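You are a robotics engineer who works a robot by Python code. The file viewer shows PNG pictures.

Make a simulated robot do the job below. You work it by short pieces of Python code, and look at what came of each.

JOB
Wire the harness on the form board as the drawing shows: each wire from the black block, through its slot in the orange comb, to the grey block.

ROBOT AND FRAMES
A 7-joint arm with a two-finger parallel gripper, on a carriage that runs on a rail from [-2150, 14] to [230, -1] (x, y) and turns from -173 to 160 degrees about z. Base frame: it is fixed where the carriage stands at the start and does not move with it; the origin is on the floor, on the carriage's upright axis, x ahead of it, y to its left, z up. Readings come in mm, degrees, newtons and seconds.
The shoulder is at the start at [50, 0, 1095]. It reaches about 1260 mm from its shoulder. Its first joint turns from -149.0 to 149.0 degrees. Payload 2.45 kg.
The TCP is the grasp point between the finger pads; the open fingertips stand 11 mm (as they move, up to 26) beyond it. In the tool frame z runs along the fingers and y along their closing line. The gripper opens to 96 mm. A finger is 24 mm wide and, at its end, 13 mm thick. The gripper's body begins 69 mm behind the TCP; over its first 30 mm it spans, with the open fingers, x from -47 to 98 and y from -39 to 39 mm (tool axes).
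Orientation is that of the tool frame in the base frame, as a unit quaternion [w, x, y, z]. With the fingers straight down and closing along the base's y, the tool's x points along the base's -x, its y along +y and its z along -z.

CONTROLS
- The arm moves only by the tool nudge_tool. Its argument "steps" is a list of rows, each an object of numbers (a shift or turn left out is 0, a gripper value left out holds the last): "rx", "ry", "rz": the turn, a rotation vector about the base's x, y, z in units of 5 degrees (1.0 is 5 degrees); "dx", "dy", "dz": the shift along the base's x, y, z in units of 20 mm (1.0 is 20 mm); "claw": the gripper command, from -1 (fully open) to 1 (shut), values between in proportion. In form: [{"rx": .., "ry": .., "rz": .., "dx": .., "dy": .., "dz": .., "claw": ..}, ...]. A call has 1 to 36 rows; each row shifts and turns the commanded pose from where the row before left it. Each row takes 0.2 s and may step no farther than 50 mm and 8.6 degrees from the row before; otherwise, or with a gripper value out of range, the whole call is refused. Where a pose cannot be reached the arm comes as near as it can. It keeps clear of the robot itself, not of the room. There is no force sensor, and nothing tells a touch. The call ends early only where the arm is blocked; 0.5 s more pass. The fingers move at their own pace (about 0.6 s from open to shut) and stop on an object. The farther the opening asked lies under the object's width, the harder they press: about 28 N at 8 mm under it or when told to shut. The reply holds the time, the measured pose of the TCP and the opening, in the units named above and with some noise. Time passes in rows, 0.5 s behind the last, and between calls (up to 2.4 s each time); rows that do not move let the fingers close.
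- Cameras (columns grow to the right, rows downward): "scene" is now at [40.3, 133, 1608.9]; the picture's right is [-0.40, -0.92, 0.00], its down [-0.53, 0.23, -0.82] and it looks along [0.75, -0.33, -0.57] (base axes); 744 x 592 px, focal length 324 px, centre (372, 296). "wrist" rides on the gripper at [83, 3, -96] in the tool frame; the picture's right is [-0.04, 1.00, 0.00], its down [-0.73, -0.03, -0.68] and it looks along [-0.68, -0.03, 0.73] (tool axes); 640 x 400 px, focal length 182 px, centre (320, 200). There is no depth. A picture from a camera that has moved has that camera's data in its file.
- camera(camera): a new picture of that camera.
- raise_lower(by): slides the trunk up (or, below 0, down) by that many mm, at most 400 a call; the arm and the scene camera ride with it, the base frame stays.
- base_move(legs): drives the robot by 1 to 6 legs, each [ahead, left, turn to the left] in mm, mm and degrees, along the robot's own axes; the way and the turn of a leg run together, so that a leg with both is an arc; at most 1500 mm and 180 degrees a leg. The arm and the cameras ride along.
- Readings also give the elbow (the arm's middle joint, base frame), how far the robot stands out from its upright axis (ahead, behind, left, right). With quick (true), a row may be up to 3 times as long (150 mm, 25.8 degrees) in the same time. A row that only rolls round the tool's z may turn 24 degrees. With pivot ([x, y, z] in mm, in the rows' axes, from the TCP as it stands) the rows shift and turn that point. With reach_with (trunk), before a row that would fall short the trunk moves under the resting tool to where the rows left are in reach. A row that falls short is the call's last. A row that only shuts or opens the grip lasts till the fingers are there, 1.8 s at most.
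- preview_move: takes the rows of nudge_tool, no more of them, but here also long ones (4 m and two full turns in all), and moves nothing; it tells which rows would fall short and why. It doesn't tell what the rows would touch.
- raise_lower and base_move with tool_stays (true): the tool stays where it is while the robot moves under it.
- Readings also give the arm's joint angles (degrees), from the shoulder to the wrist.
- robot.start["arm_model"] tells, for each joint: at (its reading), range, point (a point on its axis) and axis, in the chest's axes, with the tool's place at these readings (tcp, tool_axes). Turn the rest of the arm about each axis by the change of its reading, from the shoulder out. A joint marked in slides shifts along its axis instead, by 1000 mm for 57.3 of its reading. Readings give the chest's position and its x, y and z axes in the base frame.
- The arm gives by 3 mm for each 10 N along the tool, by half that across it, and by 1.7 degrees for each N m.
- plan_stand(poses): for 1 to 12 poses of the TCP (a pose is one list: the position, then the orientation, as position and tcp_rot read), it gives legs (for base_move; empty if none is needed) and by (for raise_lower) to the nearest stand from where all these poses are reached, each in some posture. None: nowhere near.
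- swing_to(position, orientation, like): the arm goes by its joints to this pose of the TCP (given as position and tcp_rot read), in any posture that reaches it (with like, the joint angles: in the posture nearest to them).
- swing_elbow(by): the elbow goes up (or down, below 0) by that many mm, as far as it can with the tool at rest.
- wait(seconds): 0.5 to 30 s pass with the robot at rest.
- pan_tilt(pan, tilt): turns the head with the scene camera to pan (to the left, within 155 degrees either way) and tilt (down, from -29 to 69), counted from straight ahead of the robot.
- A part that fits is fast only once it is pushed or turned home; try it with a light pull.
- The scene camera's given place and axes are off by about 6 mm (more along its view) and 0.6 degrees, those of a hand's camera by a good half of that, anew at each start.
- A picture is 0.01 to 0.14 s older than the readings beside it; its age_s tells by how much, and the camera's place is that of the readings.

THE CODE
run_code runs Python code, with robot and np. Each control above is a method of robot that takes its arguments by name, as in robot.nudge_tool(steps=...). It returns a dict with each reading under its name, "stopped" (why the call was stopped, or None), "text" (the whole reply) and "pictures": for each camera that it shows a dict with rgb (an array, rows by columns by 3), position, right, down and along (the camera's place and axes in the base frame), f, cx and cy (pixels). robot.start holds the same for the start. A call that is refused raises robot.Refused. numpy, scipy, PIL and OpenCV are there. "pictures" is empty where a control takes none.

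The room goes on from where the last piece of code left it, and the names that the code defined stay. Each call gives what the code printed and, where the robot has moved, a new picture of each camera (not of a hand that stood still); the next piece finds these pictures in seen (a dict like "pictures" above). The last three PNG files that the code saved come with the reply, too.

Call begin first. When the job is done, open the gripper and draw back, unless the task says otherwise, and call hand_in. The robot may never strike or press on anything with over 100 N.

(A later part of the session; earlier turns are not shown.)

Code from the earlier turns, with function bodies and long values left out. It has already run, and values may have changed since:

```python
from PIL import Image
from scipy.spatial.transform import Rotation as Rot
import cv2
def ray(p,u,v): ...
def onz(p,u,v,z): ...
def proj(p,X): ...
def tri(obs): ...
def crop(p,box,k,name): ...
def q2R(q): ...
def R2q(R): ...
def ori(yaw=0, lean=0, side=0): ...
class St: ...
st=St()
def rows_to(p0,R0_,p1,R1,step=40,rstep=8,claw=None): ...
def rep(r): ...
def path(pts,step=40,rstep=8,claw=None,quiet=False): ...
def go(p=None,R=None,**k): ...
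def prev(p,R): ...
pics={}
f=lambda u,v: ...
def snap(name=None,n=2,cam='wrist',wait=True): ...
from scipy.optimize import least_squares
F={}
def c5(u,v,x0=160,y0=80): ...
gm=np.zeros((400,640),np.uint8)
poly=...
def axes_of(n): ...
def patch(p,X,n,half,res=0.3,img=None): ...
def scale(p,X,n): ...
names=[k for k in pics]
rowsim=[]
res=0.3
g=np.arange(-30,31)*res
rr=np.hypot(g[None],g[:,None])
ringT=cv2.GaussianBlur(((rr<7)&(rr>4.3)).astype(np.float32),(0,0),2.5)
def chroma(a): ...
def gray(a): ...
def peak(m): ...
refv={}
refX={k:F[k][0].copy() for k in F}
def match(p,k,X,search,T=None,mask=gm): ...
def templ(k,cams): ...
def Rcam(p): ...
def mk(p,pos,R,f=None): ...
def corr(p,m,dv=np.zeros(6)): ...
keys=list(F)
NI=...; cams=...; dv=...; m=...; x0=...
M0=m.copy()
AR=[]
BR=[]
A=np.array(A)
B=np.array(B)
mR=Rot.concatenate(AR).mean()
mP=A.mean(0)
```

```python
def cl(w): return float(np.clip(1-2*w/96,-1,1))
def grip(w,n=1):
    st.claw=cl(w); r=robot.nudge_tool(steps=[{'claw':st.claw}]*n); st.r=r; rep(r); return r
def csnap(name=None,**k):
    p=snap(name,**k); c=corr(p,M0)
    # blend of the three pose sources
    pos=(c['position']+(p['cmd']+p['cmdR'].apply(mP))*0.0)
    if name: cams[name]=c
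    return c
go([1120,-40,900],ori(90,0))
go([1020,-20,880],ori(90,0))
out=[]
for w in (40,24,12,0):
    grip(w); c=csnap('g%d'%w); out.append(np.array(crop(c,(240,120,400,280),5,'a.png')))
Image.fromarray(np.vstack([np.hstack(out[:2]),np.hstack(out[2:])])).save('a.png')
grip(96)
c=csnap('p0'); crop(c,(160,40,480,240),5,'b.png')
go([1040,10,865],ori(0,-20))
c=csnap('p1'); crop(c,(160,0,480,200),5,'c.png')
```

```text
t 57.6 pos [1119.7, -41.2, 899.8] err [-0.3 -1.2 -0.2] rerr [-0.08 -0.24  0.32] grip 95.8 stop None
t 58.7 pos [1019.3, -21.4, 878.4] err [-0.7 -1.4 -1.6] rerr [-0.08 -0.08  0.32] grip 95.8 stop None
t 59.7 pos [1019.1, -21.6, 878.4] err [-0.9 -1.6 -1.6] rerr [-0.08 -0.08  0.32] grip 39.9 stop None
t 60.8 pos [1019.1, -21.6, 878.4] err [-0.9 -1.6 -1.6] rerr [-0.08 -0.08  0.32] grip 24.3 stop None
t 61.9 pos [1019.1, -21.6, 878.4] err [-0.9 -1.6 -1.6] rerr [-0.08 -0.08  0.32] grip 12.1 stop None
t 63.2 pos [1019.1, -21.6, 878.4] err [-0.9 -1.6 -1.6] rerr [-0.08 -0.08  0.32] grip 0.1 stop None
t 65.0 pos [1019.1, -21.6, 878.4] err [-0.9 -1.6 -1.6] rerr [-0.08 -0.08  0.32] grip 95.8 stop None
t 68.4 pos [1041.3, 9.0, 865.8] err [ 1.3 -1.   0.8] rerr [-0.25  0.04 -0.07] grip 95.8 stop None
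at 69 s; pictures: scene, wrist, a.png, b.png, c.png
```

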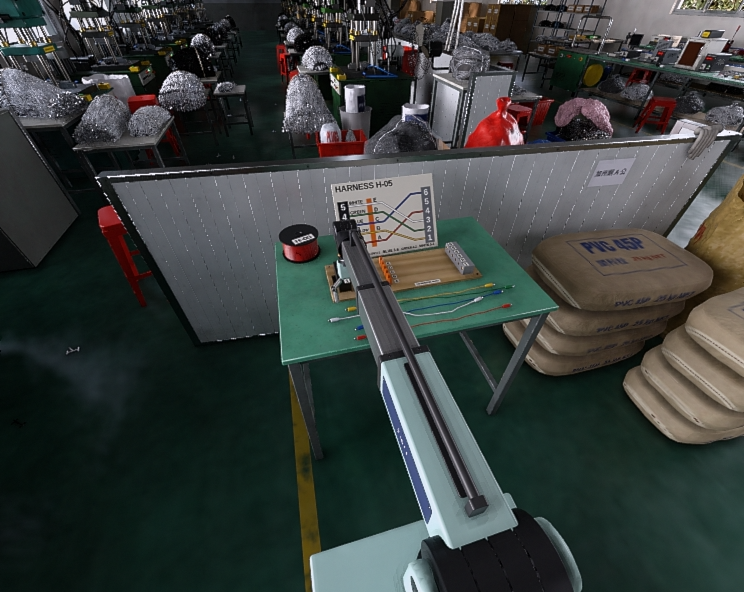

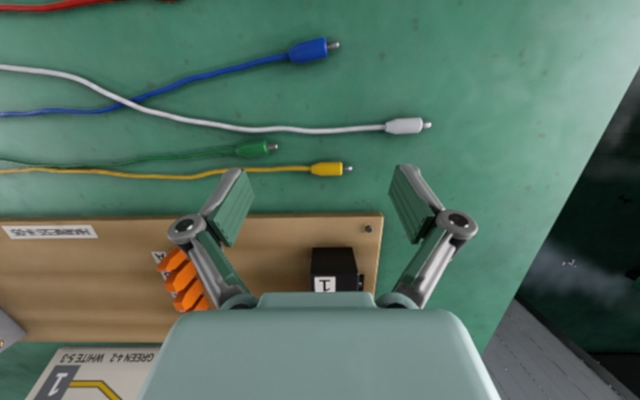

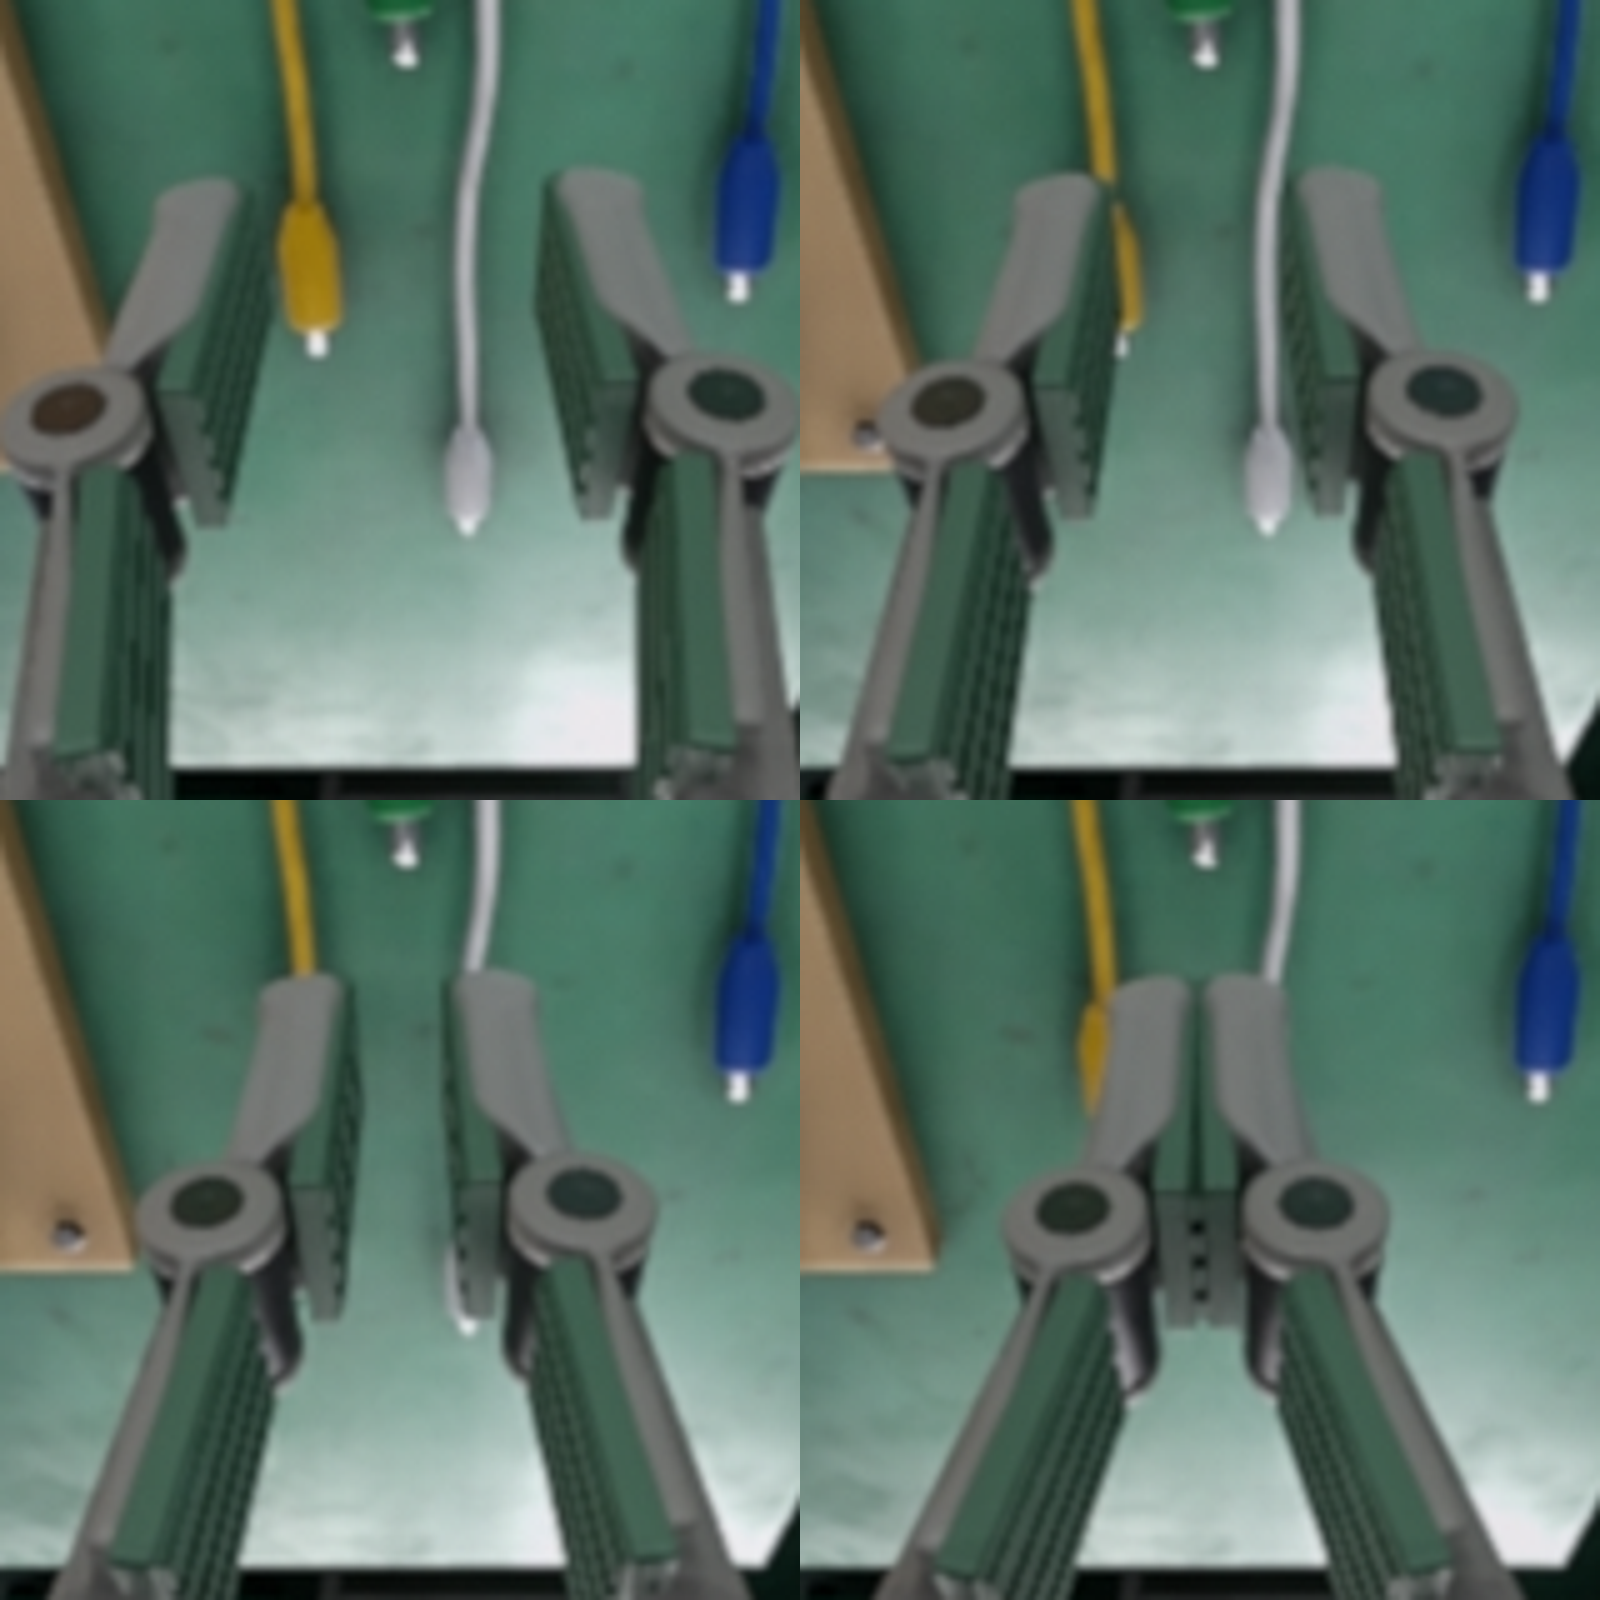

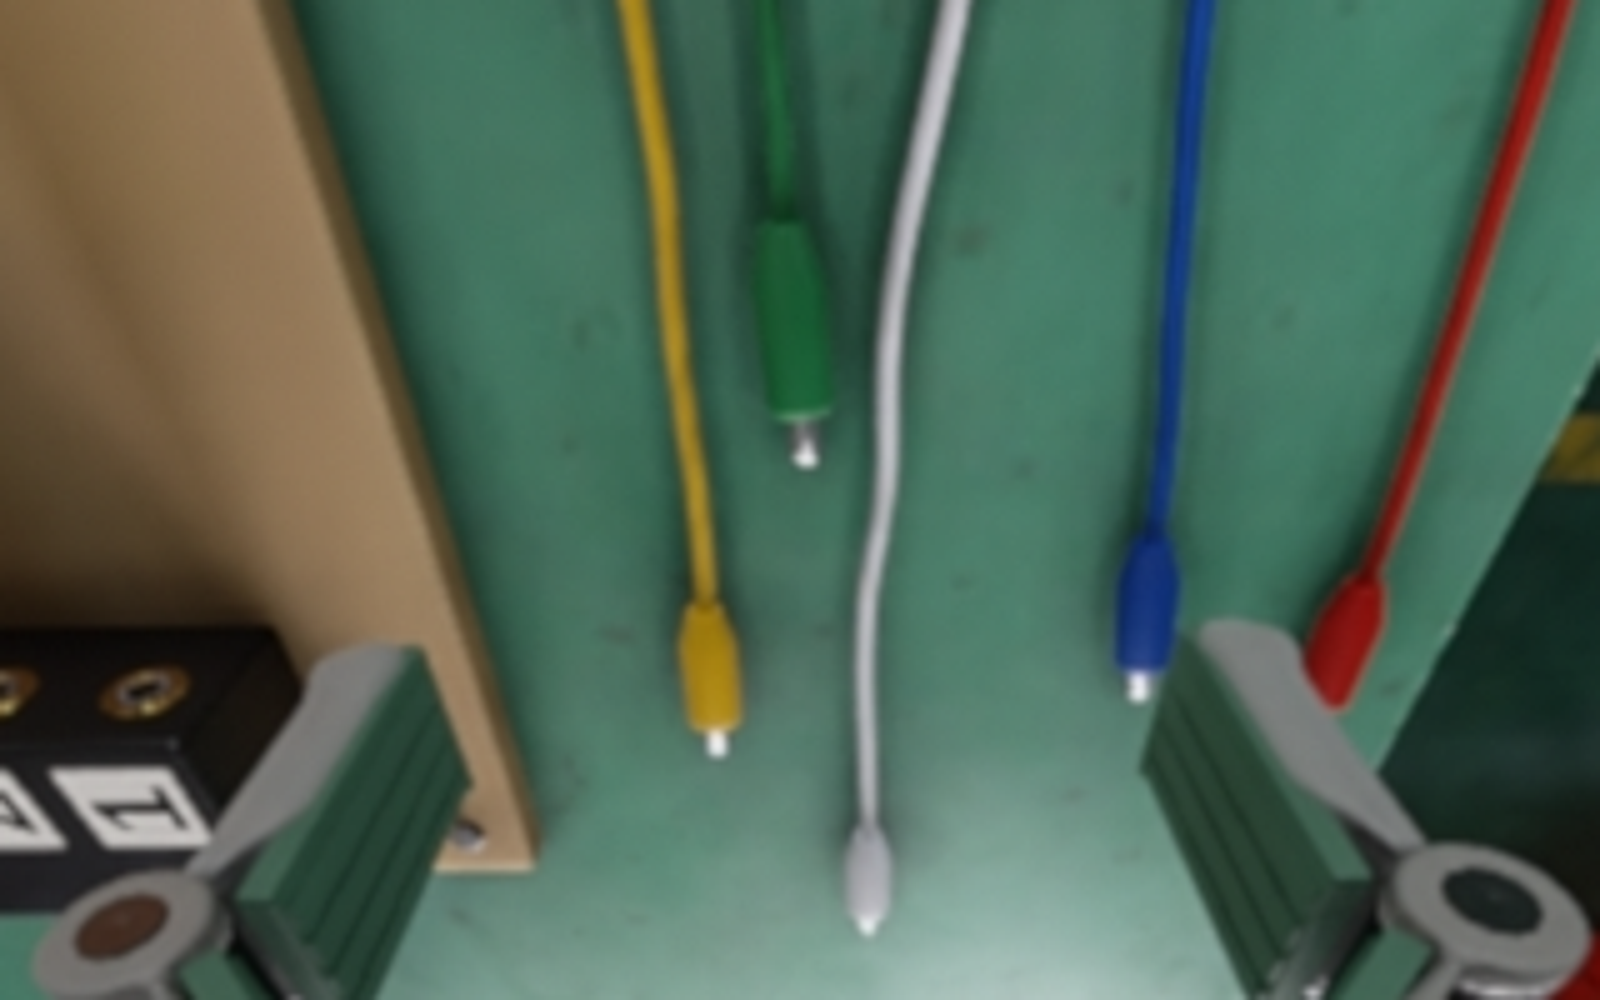

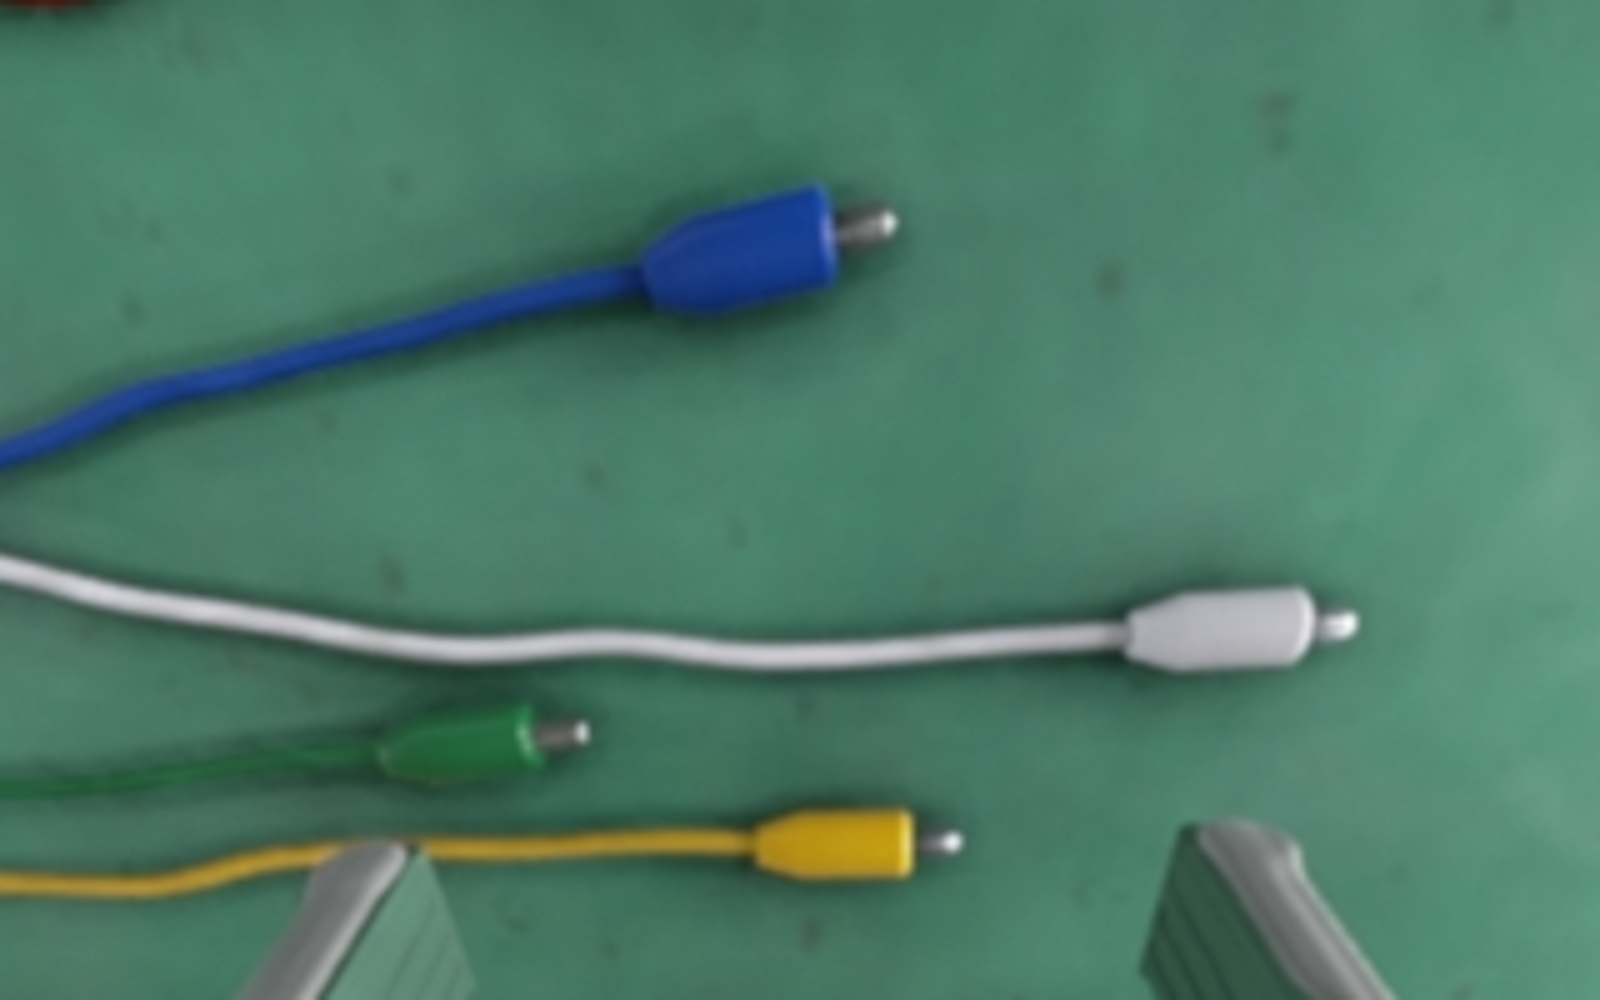

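```python
mP=np.array([75.2,3.2,-90.3])
TC=mk(pics['p0'],mP,mR,181.7)   # camera in tool frame
def onplane(p,u,v,ax,val):
    o,d=ray(p,u,v); return o+d*(val-o[ax])/d[ax]
a,b=cams['p0'],cams['p1']
A=lambda u,v:(a,160+u/5,40+v/5); B=lambda u,v:(b,160+u/5,v/5)
print('ytip',tri([A(718,755),B(963,842)]))
print('gtip',tri([A(807,467),B(592,732)]))
print('btip',tri([A(1137,700),B(899,220)]))
print('wtip',tri([A(867,933),B(1360,622)]))
print('ytail',tri([A(706,605),B(755,843)]))
for n,ua,ub in [('spot',(620,633),(812,932)),('spot2',(970,238),(393,575)),('spot3',(1023,466),(738,530)),('spot4',(1073,795),(1108,281)),('spot5',(1124,187),(402,182)),('spot6',(1020,466),(597,472))]:
    print(n,tri([A(*ua),B(*ub)]))
# finger corners
print('open L tip front',onplane(TC,160+418/5,40+650/5,1,-47.9),'back',onplane(TC,160+470/5,40+785/5,1,-47.9),'top front',onplane(TC,160+272/5,40+905/5,1,-47.9))
print('open R tip front',onplane(TC,160+1180/5,40+628/5,1,47.9),'back',onplane(TC,160+1142/5,40+768/5,1,47.9),'top front',onplane(TC,160+1335/5,40+885/5,1,47.9))
for w,(u,v) in {40:(545,175),24:(485,170),12:(442,172),0:(398,178)}.items():
    print(w,onplane(TC,240+u/5,120+v/5,0,11.5))
crop(cams['g40'],(260,140,380,230),12,'a.png')
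```

```text
ytip (array([1041.63,   40.86,  809.32]), [array([ 0.1, -0. ]), array([0. , 0.1])])
gtip (array([1019.68,  -26.14,  808.58]), [array([-0.2,  0. ]), array([-0.1, -0.2])])
btip (array([948.42,  28.02, 808.46]), [array([-0.3, -0. ]), array([-0. , -0.5])])
wtip (array([1005.89,  105.42,  810.44]), [array([ 0.1, -0. ]), array([-0. ,  0.1])])
ytail (array([1040.82,    2.07,  808.16]), [array([-0.1,  0. ]), array([-0. , -0.1])])
spot (array([1060.96,   12.22,  801.8 ]), [array([ 0., -0.]), array([0., 0.])])
spot2 (array([992.68, -59.94, 801.21]), [array([-0.4,  0.1]), array([-0.1, -0.4])])
spot3 (array([977.41,  -3.85, 762.61]), [array([-6.8,  1.8]), array([-2.7, -8. ])])
spot4 (array([955.69,  60.61, 803.75]), [array([-0.2, -0. ]), array([ 0. , -0.4])])
spot5 (array([944.25, -58.42, 770.45]), [array([16.7,  2.9]), array([ 3.1, 22.2])])
spot6 (array([978.74, -21.97, 800.59]), [array([ 0.4, -0. ]), array([0.1, 0.5])])
open L tip front [ 12.23 -47.9    6.81] back [-11.04 -47.9    7.05] top front [ 12.67 -47.9  -35.81]
open R tip front [12.33 47.9   7.22] back [-9.95 47.9   6.33] top front [ 13.83  47.9  -36.75]
40 [11.5  20.64 23.39]
24 [11.5  12.44 25.24]
12 [11.5   6.4  25.01]
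0 [11.5   0.22 23.67]
at 69 s; pictures: a.png
```

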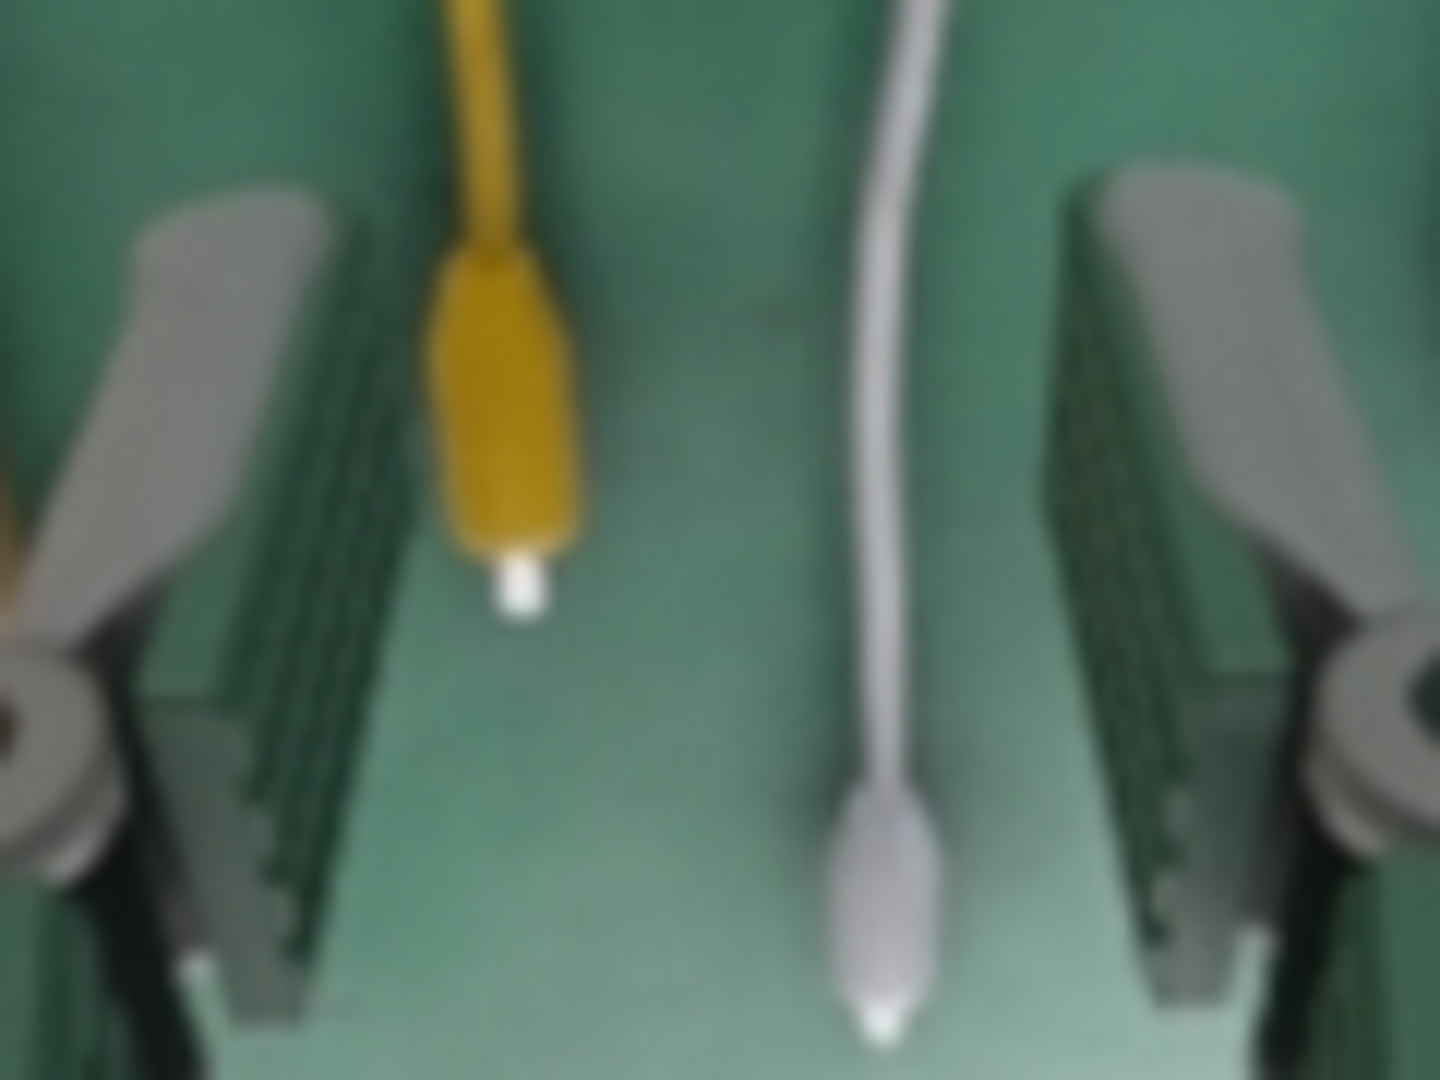

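```python
TT={k:templ(k,cams) for k in F}
def gmask(w):
    m_=np.zeros((400,640),np.uint8)
    if w>70: return gm
    h=w/2
    for sg in (-1,1):
        pts=np.array([[13,sg*h,27],[13,sg*(h+14),27],[15,sg*(h+16),-15],[16,sg*(h+26),-20],[16,sg*(h+26),-35],[16,sg*40,-66],[16,sg*22,-66],[-13,sg*22,-66],[-13,sg*h,-20],[-13,sg*h,27],[13,sg*h,-20]])
        uv=proj(TC,pts); cv2.fillConvexPoly(m_,cv2.convexHull(uv.astype(np.int32)),1)
    m_[290:,130:510]=1
    return m_
def loc(c,verbose=True):
    mask=gmask(c['grip']); ob=[]
    for k in F:
        o=match(c,k,F[k][0],4,TT[k],mask)
        if o and o[1]>0.75: ob.append((k,o[0]))
    q=c
    if len(ob)>=2:
        X=np.array([F[k][0] for k,_ in ob]);U=np.array([u for _,u in ob]); wt=np.array([0.2 if k[1]=='h' else 0.1 for k,_ in ob])[:,None]
        f=lambda d:np.r_[((proj(corr(c,np.zeros(6),d),X)-U)/wt).ravel(),d/[.8,.8,.8,.12,.12,.12]]
        so=least_squares(f,np.zeros(6),loss='soft_l1'); q=corr(c,np.zeros(6),so.x)
        if verbose: print(' loc',len(ob),[k for k,_ in ob],'d',so.x,'maxres %.2f'%abs(proj(q,X)-U).max())
    elif verbose: print(' loc: no features')
    q['Rt']=Rcam(q)*mR.inv(); q['pt']=q['position']-q['Rt'].apply(mP); q['nf']=len(ob)
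    if verbose: print(' true tcp',q['pt'],'true-cmd',q['pt']-q['cmd'],(q['Rt']*q['cmdR'].inv()).as_rotvec(degrees=True),'read-cmd',q['tcp']-q['cmd'])
    return q
def look(name=None,**k):
    q=loc(csnap(**k))
    if name: cams[name]=q
    return q
from PIL import ImageDraw
def top(c,x,y,z=808,hx=30,hy=40,k=12,grid=10,name=None,marks=()):
    # top view: picture right = -y, picture up = +x
    x=round(x/5)*5;y=round(y/5)*5
    xs=x+hx-(np.arange(int(2*hx*k))+.5)/k; ys=y+hy-(np.arange(int(2*hy*k))+.5)/k
    G=np.stack(np.broadcast_arrays(xs[:,None],ys[None,:],z),-1)
    uv=proj(c,G).astype(np.float32)-0.5
    a=cv2.remap(c['rgb'],uv[...,0].copy(),uv[...,1].copy(),cv2.INTER_CUBIC)
    a[((G-c['position'])@c['along'])<5]=0
    im=Image.fromarray(a); d=ImageDraw.Draw(im,'RGBA')
    for X in np.arange(np.ceil((x-hx)/grid)*grid,x+hx+.1,grid):
        v=(x+hx-X)*k; d.line([(0,v),(im.width,v)],fill=(255,255,255,50)); d.text((2,v-12),'%d'%X,fill='white')
    for Y in np.arange(np.ceil((y-hy)/grid)*grid,y+hy+.1,grid):
        u=(y+hy-Y)*k; d.line([(u,0),(u,im.height)],fill=(255,255,255,50)); d.text((u+2,2),'%d'%Y,fill='white')
    for mk_ in marks:
        d.line([((y+hy-P[1])*k,(x+hx-P[0])*k) for P in mk_],fill=(255,0,255,200))
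    if name: im.save(name)
    print('top: x=%g-v/%g, y=%g-u/%g'%(x+hx,k,y+hy,k))
    return im
def dirv(yaw): return np.array([np.cos(np.radians(yaw)),np.sin(np.radians(yaw)),0])
def outline(tip,yaw):
    d=dirv(yaw);n=dirv(yaw+90); tip=np.array([tip[0],tip[1],808.])
    pr=[(0,0),(2,2),(10,2),(10,6),(30,6),(39,3.5),(39,-3.5),(30,-6),(10,-6),(10,-2),(2,-2),(0,0)]
    return [tip-a*d+b*n for a,b in pr]
grip(28)
go([1041,16,870],ori(89,0))
c=look()
i1=top(cams['p1'],1040,20,marks=[outline((1041.6,40.9),88.8)])
i2=top(c,1040,20,marks=[outline((1041.6,40.9),88.8)])
Image.fromarray(np.hstack([i1,i2])).save('a.png')
```

```text
t 69.8 pos [1041.3, 9.0, 866.0] err [ 1.3 -1.   1. ] rerr [-0.11  0.04  0.02] grip 28.1 stop None
t 72.8 pos [1041.9, 16.1, 870.8] err [0.9 0.1 0.8] rerr [-0.16  0.16 -0.13] grip 28.1 stop None
 loc 5 ['bl1', 'bl2', 'bl3', 'bl4', 'bl5'] d [ 1.13  0.4  -0.96 -0.    0.   -0.05] maxres 0.37
 true tcp [1043.1    16.67  870.46] true-cmd [2.1  0.67 0.46] [-0.14  0.09 -0.23] read-cmd [ 1.  -0.2  0.8]
top: x=1070-v/12, y=60-u/12
top: x=1070-v/12, y=60-u/12
at 73 s; pictures: scene, wrist, a.png
```

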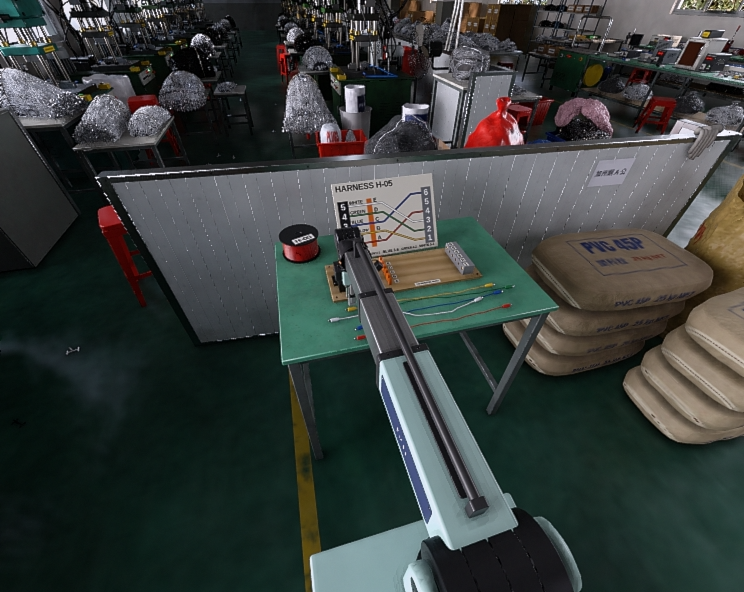

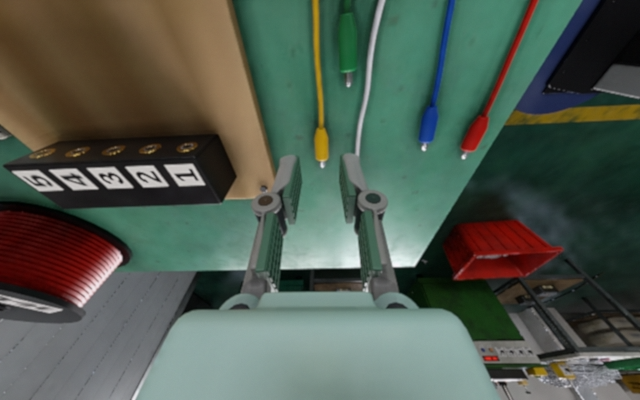

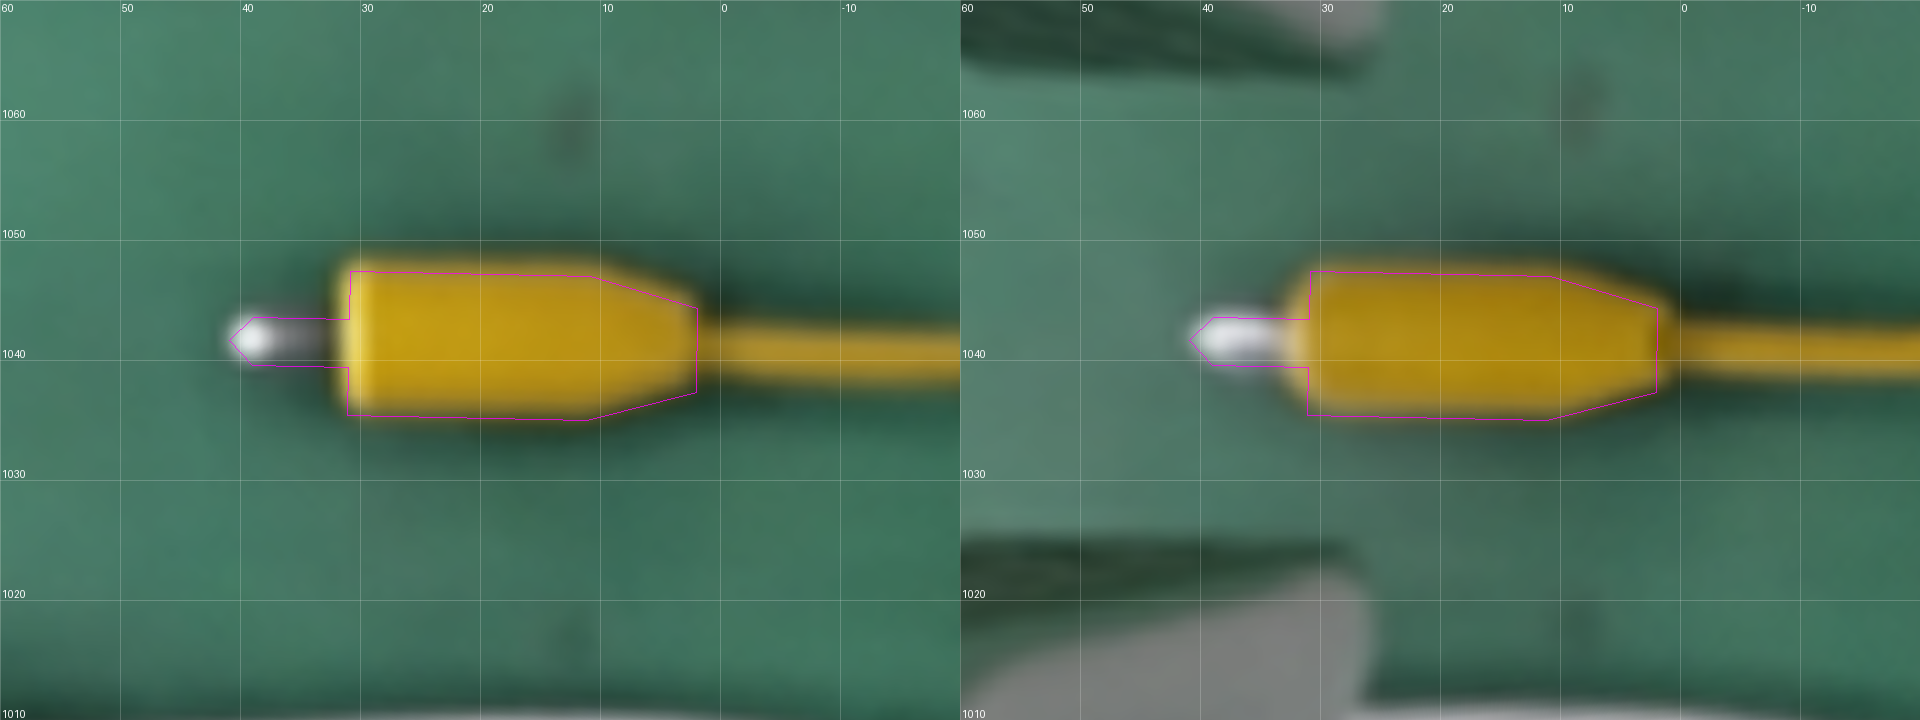

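```python
def outline(tip,yaw):
    d=dirv(yaw);n=dirv(yaw+90); tip=np.array([tip[0],tip[1],808.])
    h=[(0,0),(0.6,1.4),(2,2),(9,2),(9,6.5),(30,6.5),(39,3.5)]
    pr=h+[(a,-b) for a,b in h[::-1]]
    return [tip-a*d+b*n for a,b in pr]
def pads(c,w=None):
    w=c['grip'] if w is None else w
    out=[]
    for sg in (-1,1):
        out.append([c['pt']+c['Rt'].apply([a,sg*(w/2+b),21.5]) for a,b in[(-12,0),(12,0),(12,13),(-12,13),(-12,0)]])
    return out
go([1040,15.5,840],step=15)
c=look()
tgt=np.array([1041.2,16.0,829.5])
go(st.p+(tgt-c['pt'])*[1,1,1],step=5)
c=look('y_pre')
top(c,1040,20,marks=[outline((1041.6,40.9),88.8)]+pads(c),name='a.png')
```

```text
t 74.4 pos [1042.2, 15.8, 839.4] err [ 2.2  0.3 -0.6] rerr [-0.16  0.16 -0.13] grip 28.1 stop None
 loc 3 ['bl1', 'bl2', 'bl3'] d [ 0.88  0.27 -1.18 -0.01  0.05  0.03] maxres 0.11
 true tcp [1043.96   16.5   839.65] true-cmd [ 3.96  1.   -0.35] [ 0.07  0.13 -0.27] read-cmd [ 1.9  0.6 -0.5]
t 75.9 pos [1039.1, 14.8, 830.0] err [ 1.86 -0.2   0.15] rerr [-0.16  0.16 -0.13] grip 28.1 stop None
 loc 3 ['bl1', 'bl2', 'bl3'] d [ 1.49  0.41 -0.55 -0.    0.07  0.01] maxres 0.14
 true tcp [1040.54   15.87  829.95] true-cmd [3.3  0.87 0.11] [-0.15  0.2  -0.2 ] read-cmd [ 1.76 -0.2  -0.05]
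top: x=1070-v/12, y=60-u/12
at 76 s; pictures: scene, wrist, a.png
```

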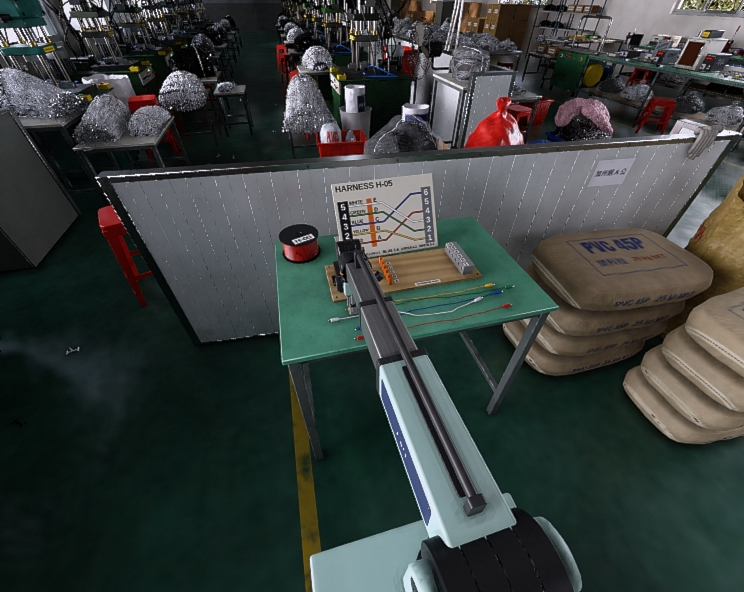

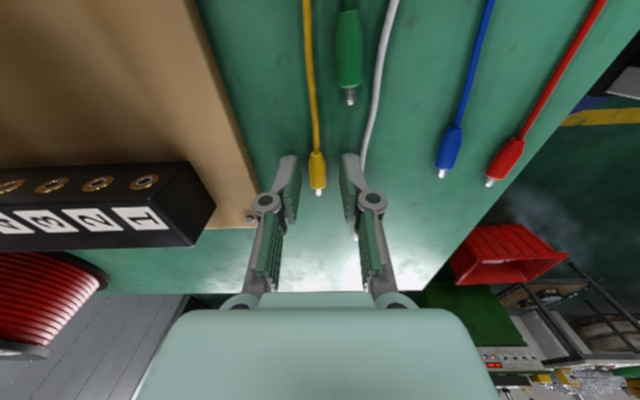

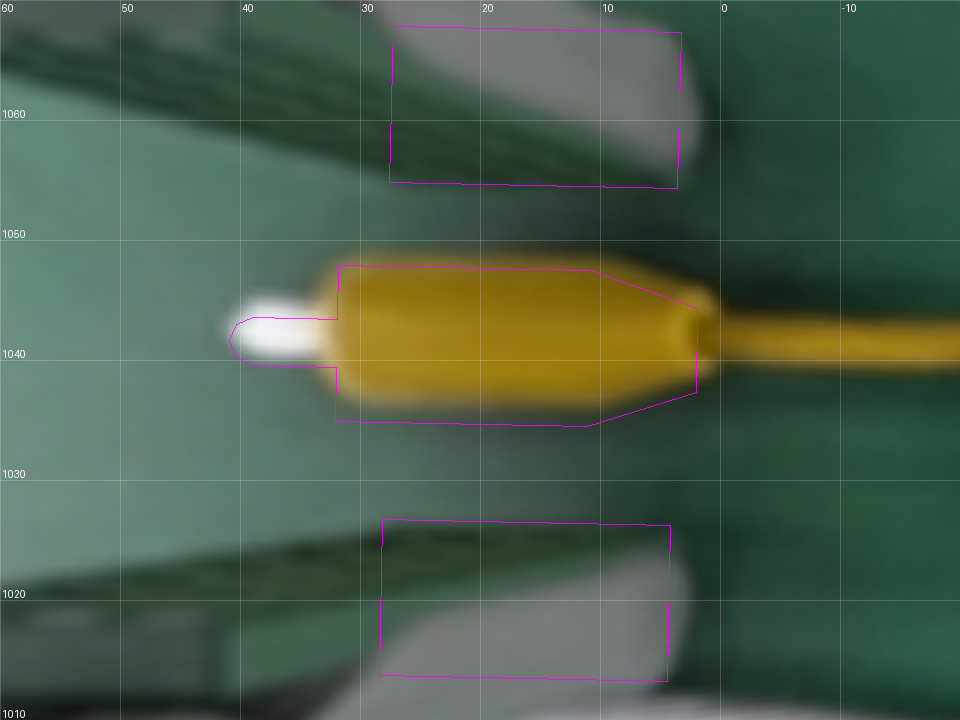

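```python
def held(c,name=None,k=14):
    # rectified view in the tool frame at plug-axis depth; picture up = -x tool (toward pin), right = +y tool
    xs=-40+(np.arange(60*k)+.5)/k; ys=-20+(np.arange(40*k)+.5)/k
    G=np.stack(np.broadcast_arrays(xs[:,None],ys[None,:],21.5),-1)
    uv=proj(TC,G).astype(np.float32)-0.5
    im=Image.fromarray(cv2.remap(c['rgb'],uv[...,0].copy(),uv[...,1].copy(),cv2.INTER_CUBIC)); d=ImageDraw.Draw(im,'RGBA')
    for X in range(-40,21,5): d.line([(0,(X+40)*k),(im.width,(X+40)*k)],fill=(255,0,255,70)); d.text((2,(X+40)*k),str(X),fill='white')
    for Y in range(-20,21,5): d.line([((Y+20)*k,0),((Y+20)*k,im.height)],fill=(255,0,255,70)); d.text(((Y+20)*k+2,12),str(Y),fill='white')
    if name: im.save(name)
    return im
def hcat(ims,name):
    H=max(i.height for i in ims); o=Image.new('RGB',(sum(i.width for i in ims),H)); x=0
    for i in ims: o.paste(i,(x,0)); x+=i.width
    o.save(name)
grip(0)
c1=look('y_g')
go(st.p+[0,0,25],step=10)
go(st.p+[15,-30,35],step=20)
c2=look('y_l')
hcat([held(cams['y_pre']),held(c1),held(c2)],'a.png')
```

```text
t 77.2 pos [1039.0, 14.8, 829.8] err [ 1.76 -0.2  -0.05] rerr [-0.16  0.16 -0.13] grip 11.6 stop None
 loc 3 ['bl1', 'bl2', 'bl3'] d [ 1.39  0.39 -0.54 -0.    0.08  0.  ] maxres 0.19
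 true tcp [1040.44   15.85  830.06] true-cmd [3.2  0.85 0.22] [-0.14  0.21 -0.21] read-cmd [ 1.76 -0.2  -0.05]
t 78.8 pos [1037.8, 13.9, 854.5] err [ 0.56 -1.1  -0.35] rerr [-0.16  0.16 -0.13] grip 11.6 stop None
t 79.8 pos [1054.0, -14.5, 890.6] err [1.76 0.5  0.75] rerr [-0.16  0.16 -0.13] grip 11.6 stop None
 loc 5 ['bl1', 'bl2', 'bl3', 'bl4', 'bl5'] d [ 0.3  -0.35 -0.41 -0.03 -0.05 -0.06] maxres 0.26
 true tcp [1053.97  -14.35  889.93] true-cmd [1.73 0.64 0.08] [-0.07  0.05 -0.27] read-cmd [1.76 0.3  0.85]
at 82 s; pictures: scene, wrist, a.png
```

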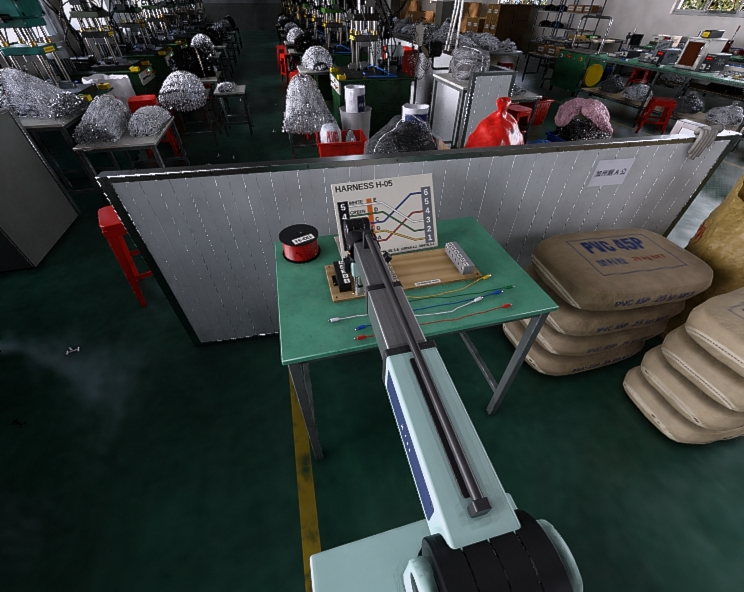

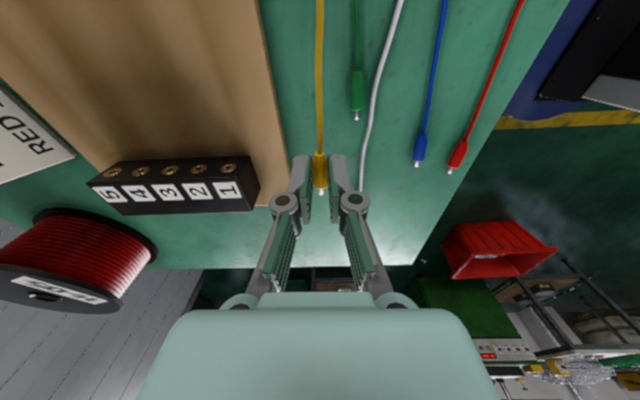

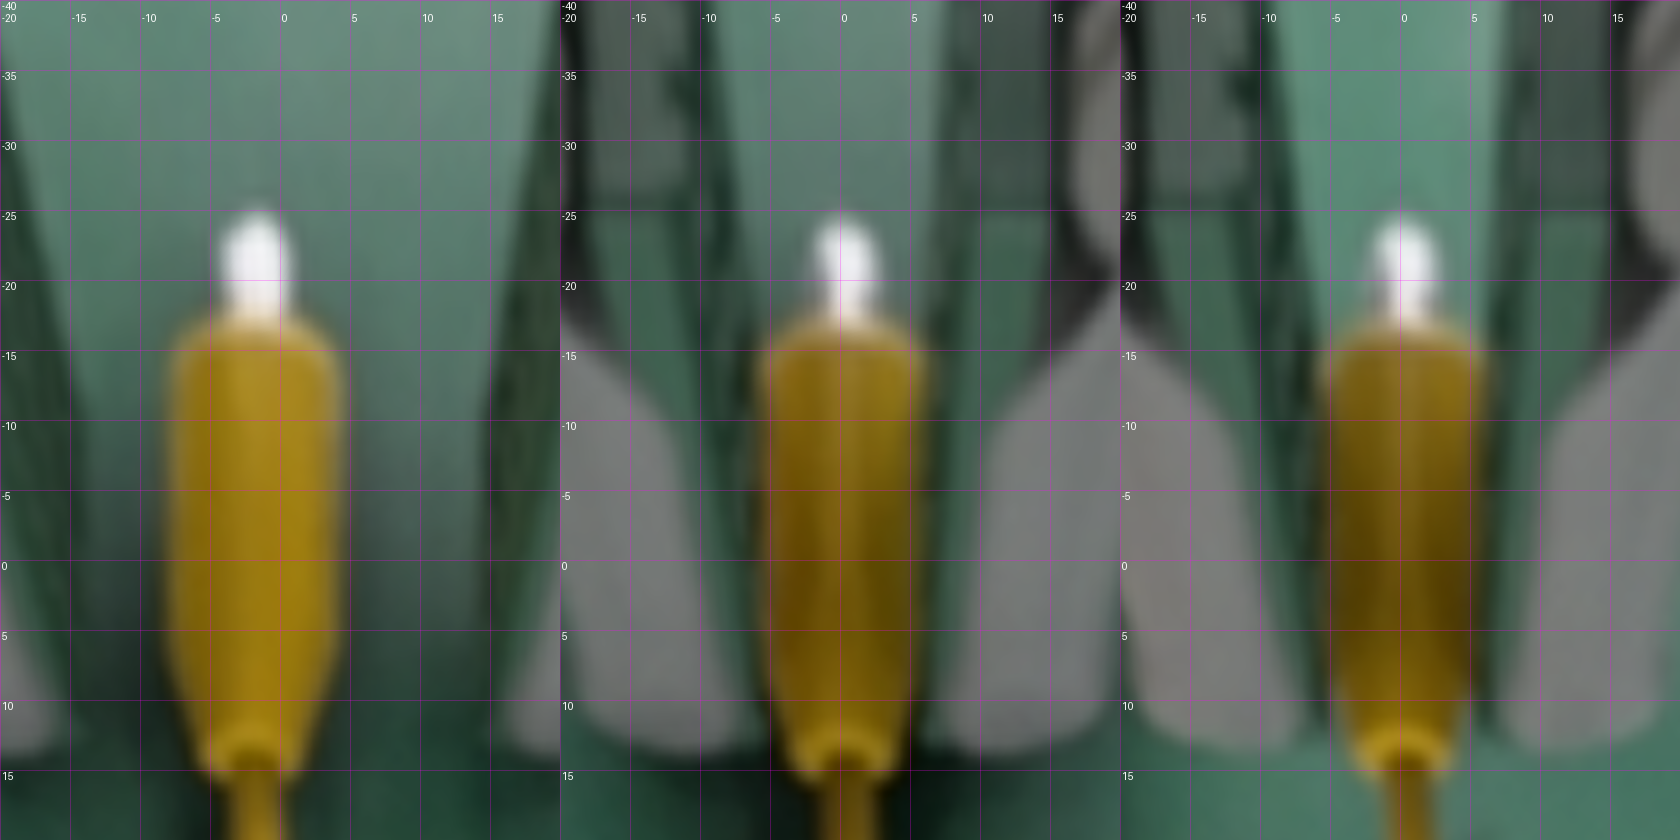

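```python
def scene(name='a.png',box=(315,225,535,355),k=7):
    p=snap(cam='scene',wait=False,n=3); crop(p,box,k,name); return p
p=scene()
```

```text
at 87 s; pictures: a.png
```

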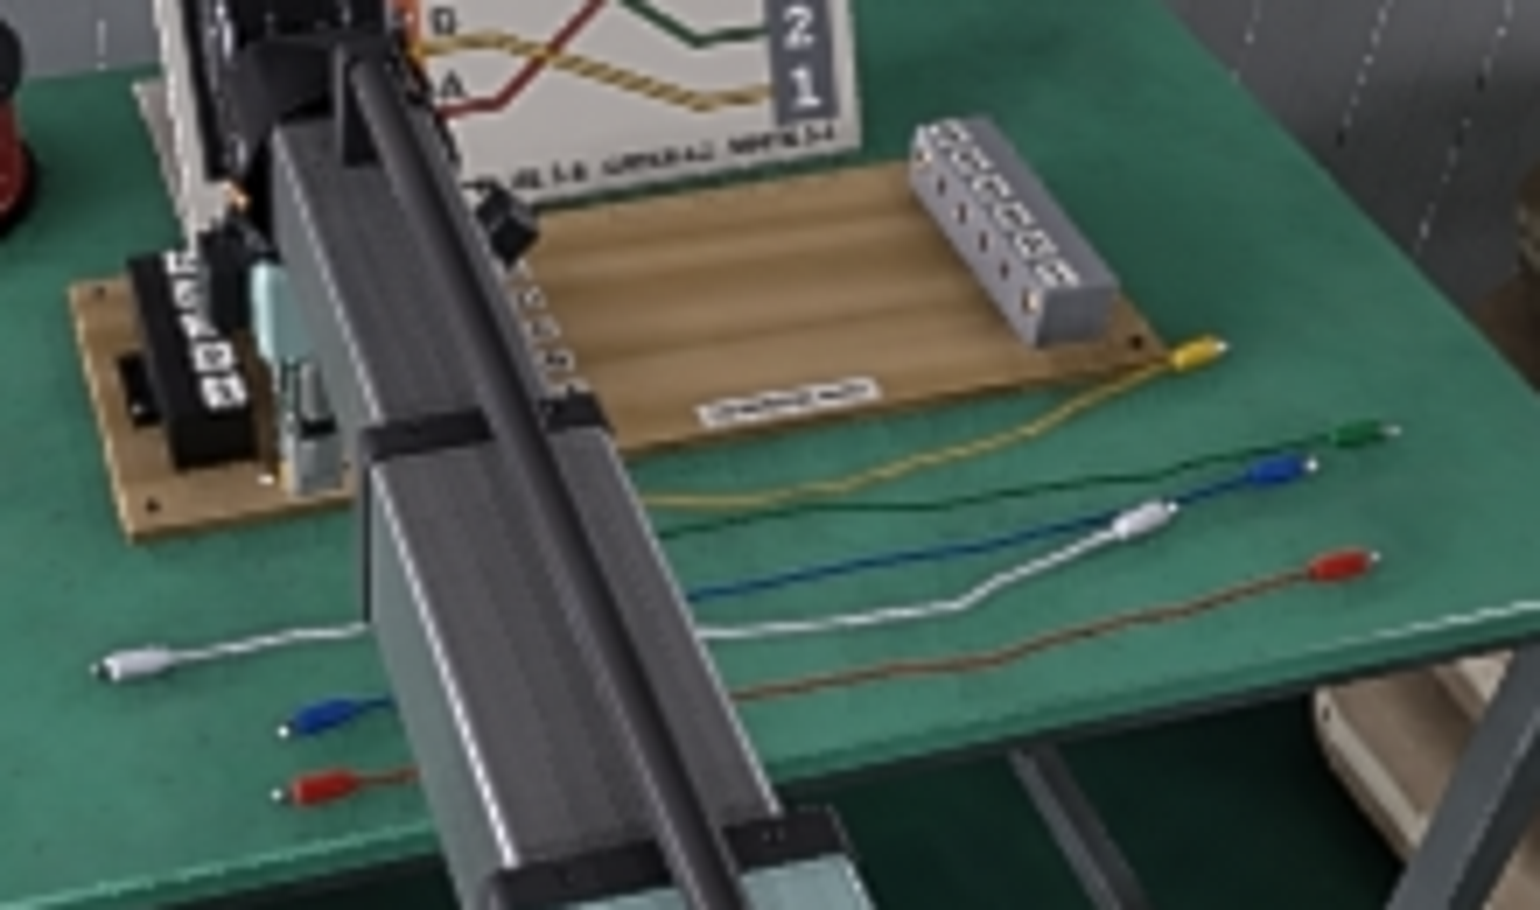

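```python
YB,YG=89.65,-90.35
def tipw(c,tip): return c['pt']+c['Rt'].apply(tip)
def align(hole,tip,gap,sgn,R,tol=0.35,n=4):
    H=F[hole][0]+np.array([0,-sgn*gap,0])
    for i in range(n):
        c=look(); e=H-tipw(c,tip); print('  tip err',e)
        if np.abs(e[[0,2]]).max()<tol and abs(e[1])<1: break
        go(st.p+e,step=4,quiet=True)
    return c
def sidev(c,hole,tip=None,k=10,half=(45,35)):
    u,v=proj(c,F[hole][0]); box=(int(u-half[0]),int(v-half[1]-10),int(u+half[0]),int(v+half[1]-10))
    im=Image.fromarray(c['rgb']).crop(box); im=im.resize((im.width*k,im.height*k),Image.BICUBIC); d=ImageDraw.Draw(im)
    def dot(q,col): x,y=(q-box[:2])*k; d.ellipse([x-3,y-3,x+3,y+3],outline=col)
    dot(np.array([u,v]),'cyan')
    if tip is not None: dot(proj(TC,tip),'magenta')
    return im
tip=np.array([-25.3,0.1,22.4])
R=ori(YB)
H=F['bh2'][0]
P=H-R.apply(tip)+[0,-6,0]
path([[1070,-15,935],([P[0]-1.5,-20,935],R),([P[0]-1.5,P[1]-2,905],R),([P[0]-1.5,P[1]-1,P[2]],R,12)],step=25)
c=align('bh2',tip,5,1,R)
hcat([sidev(c,'bh2',tip),held(c)],'a.png'); scene('b.png');
```

```text
t 93.1 pos [1167.1, -34.9, 861.0] err [ 1.06 -0.53  1.81] rerr [-0.08 -0.08 -0.38] grip 11.6 stop None
 loc: no features
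 true tcp [1168.18  -33.22  860.04] true-cmd [2.14 1.15 0.85] [-0.06 -0.03 -0.47] read-cmd [ 1.06 -0.53  1.81]
  tip err [-0.86  0.87 -0.82]
 loc: no features
 true tcp [1168.63  -32.47  859.92] true-cmd [3.45 1.03 1.55] [-0.01  0.08 -0.43] read-cmd [ 1.12  1.   -0.17]
  tip err [-1.25  0.1  -0.72]
 loc: no features
 true tcp [1165.63  -32.95  859.08] true-cmd [1.7  0.45 1.44] [-0.17 -0.01 -0.39] read-cmd [1.97 1.6  2.06]
  tip err [1.74 0.65 0.19]
 loc: no features
 true tcp [1168.58  -32.63  858.4 ] true-cmd [2.91 0.12 0.57] [-0.1  -0.05 -0.52] read-cmd [ 2.33 -0.45  0.67]
  tip err [-1.28  0.3   0.84]
at 109 s; pictures: scene, wrist, a.png, b.png
```

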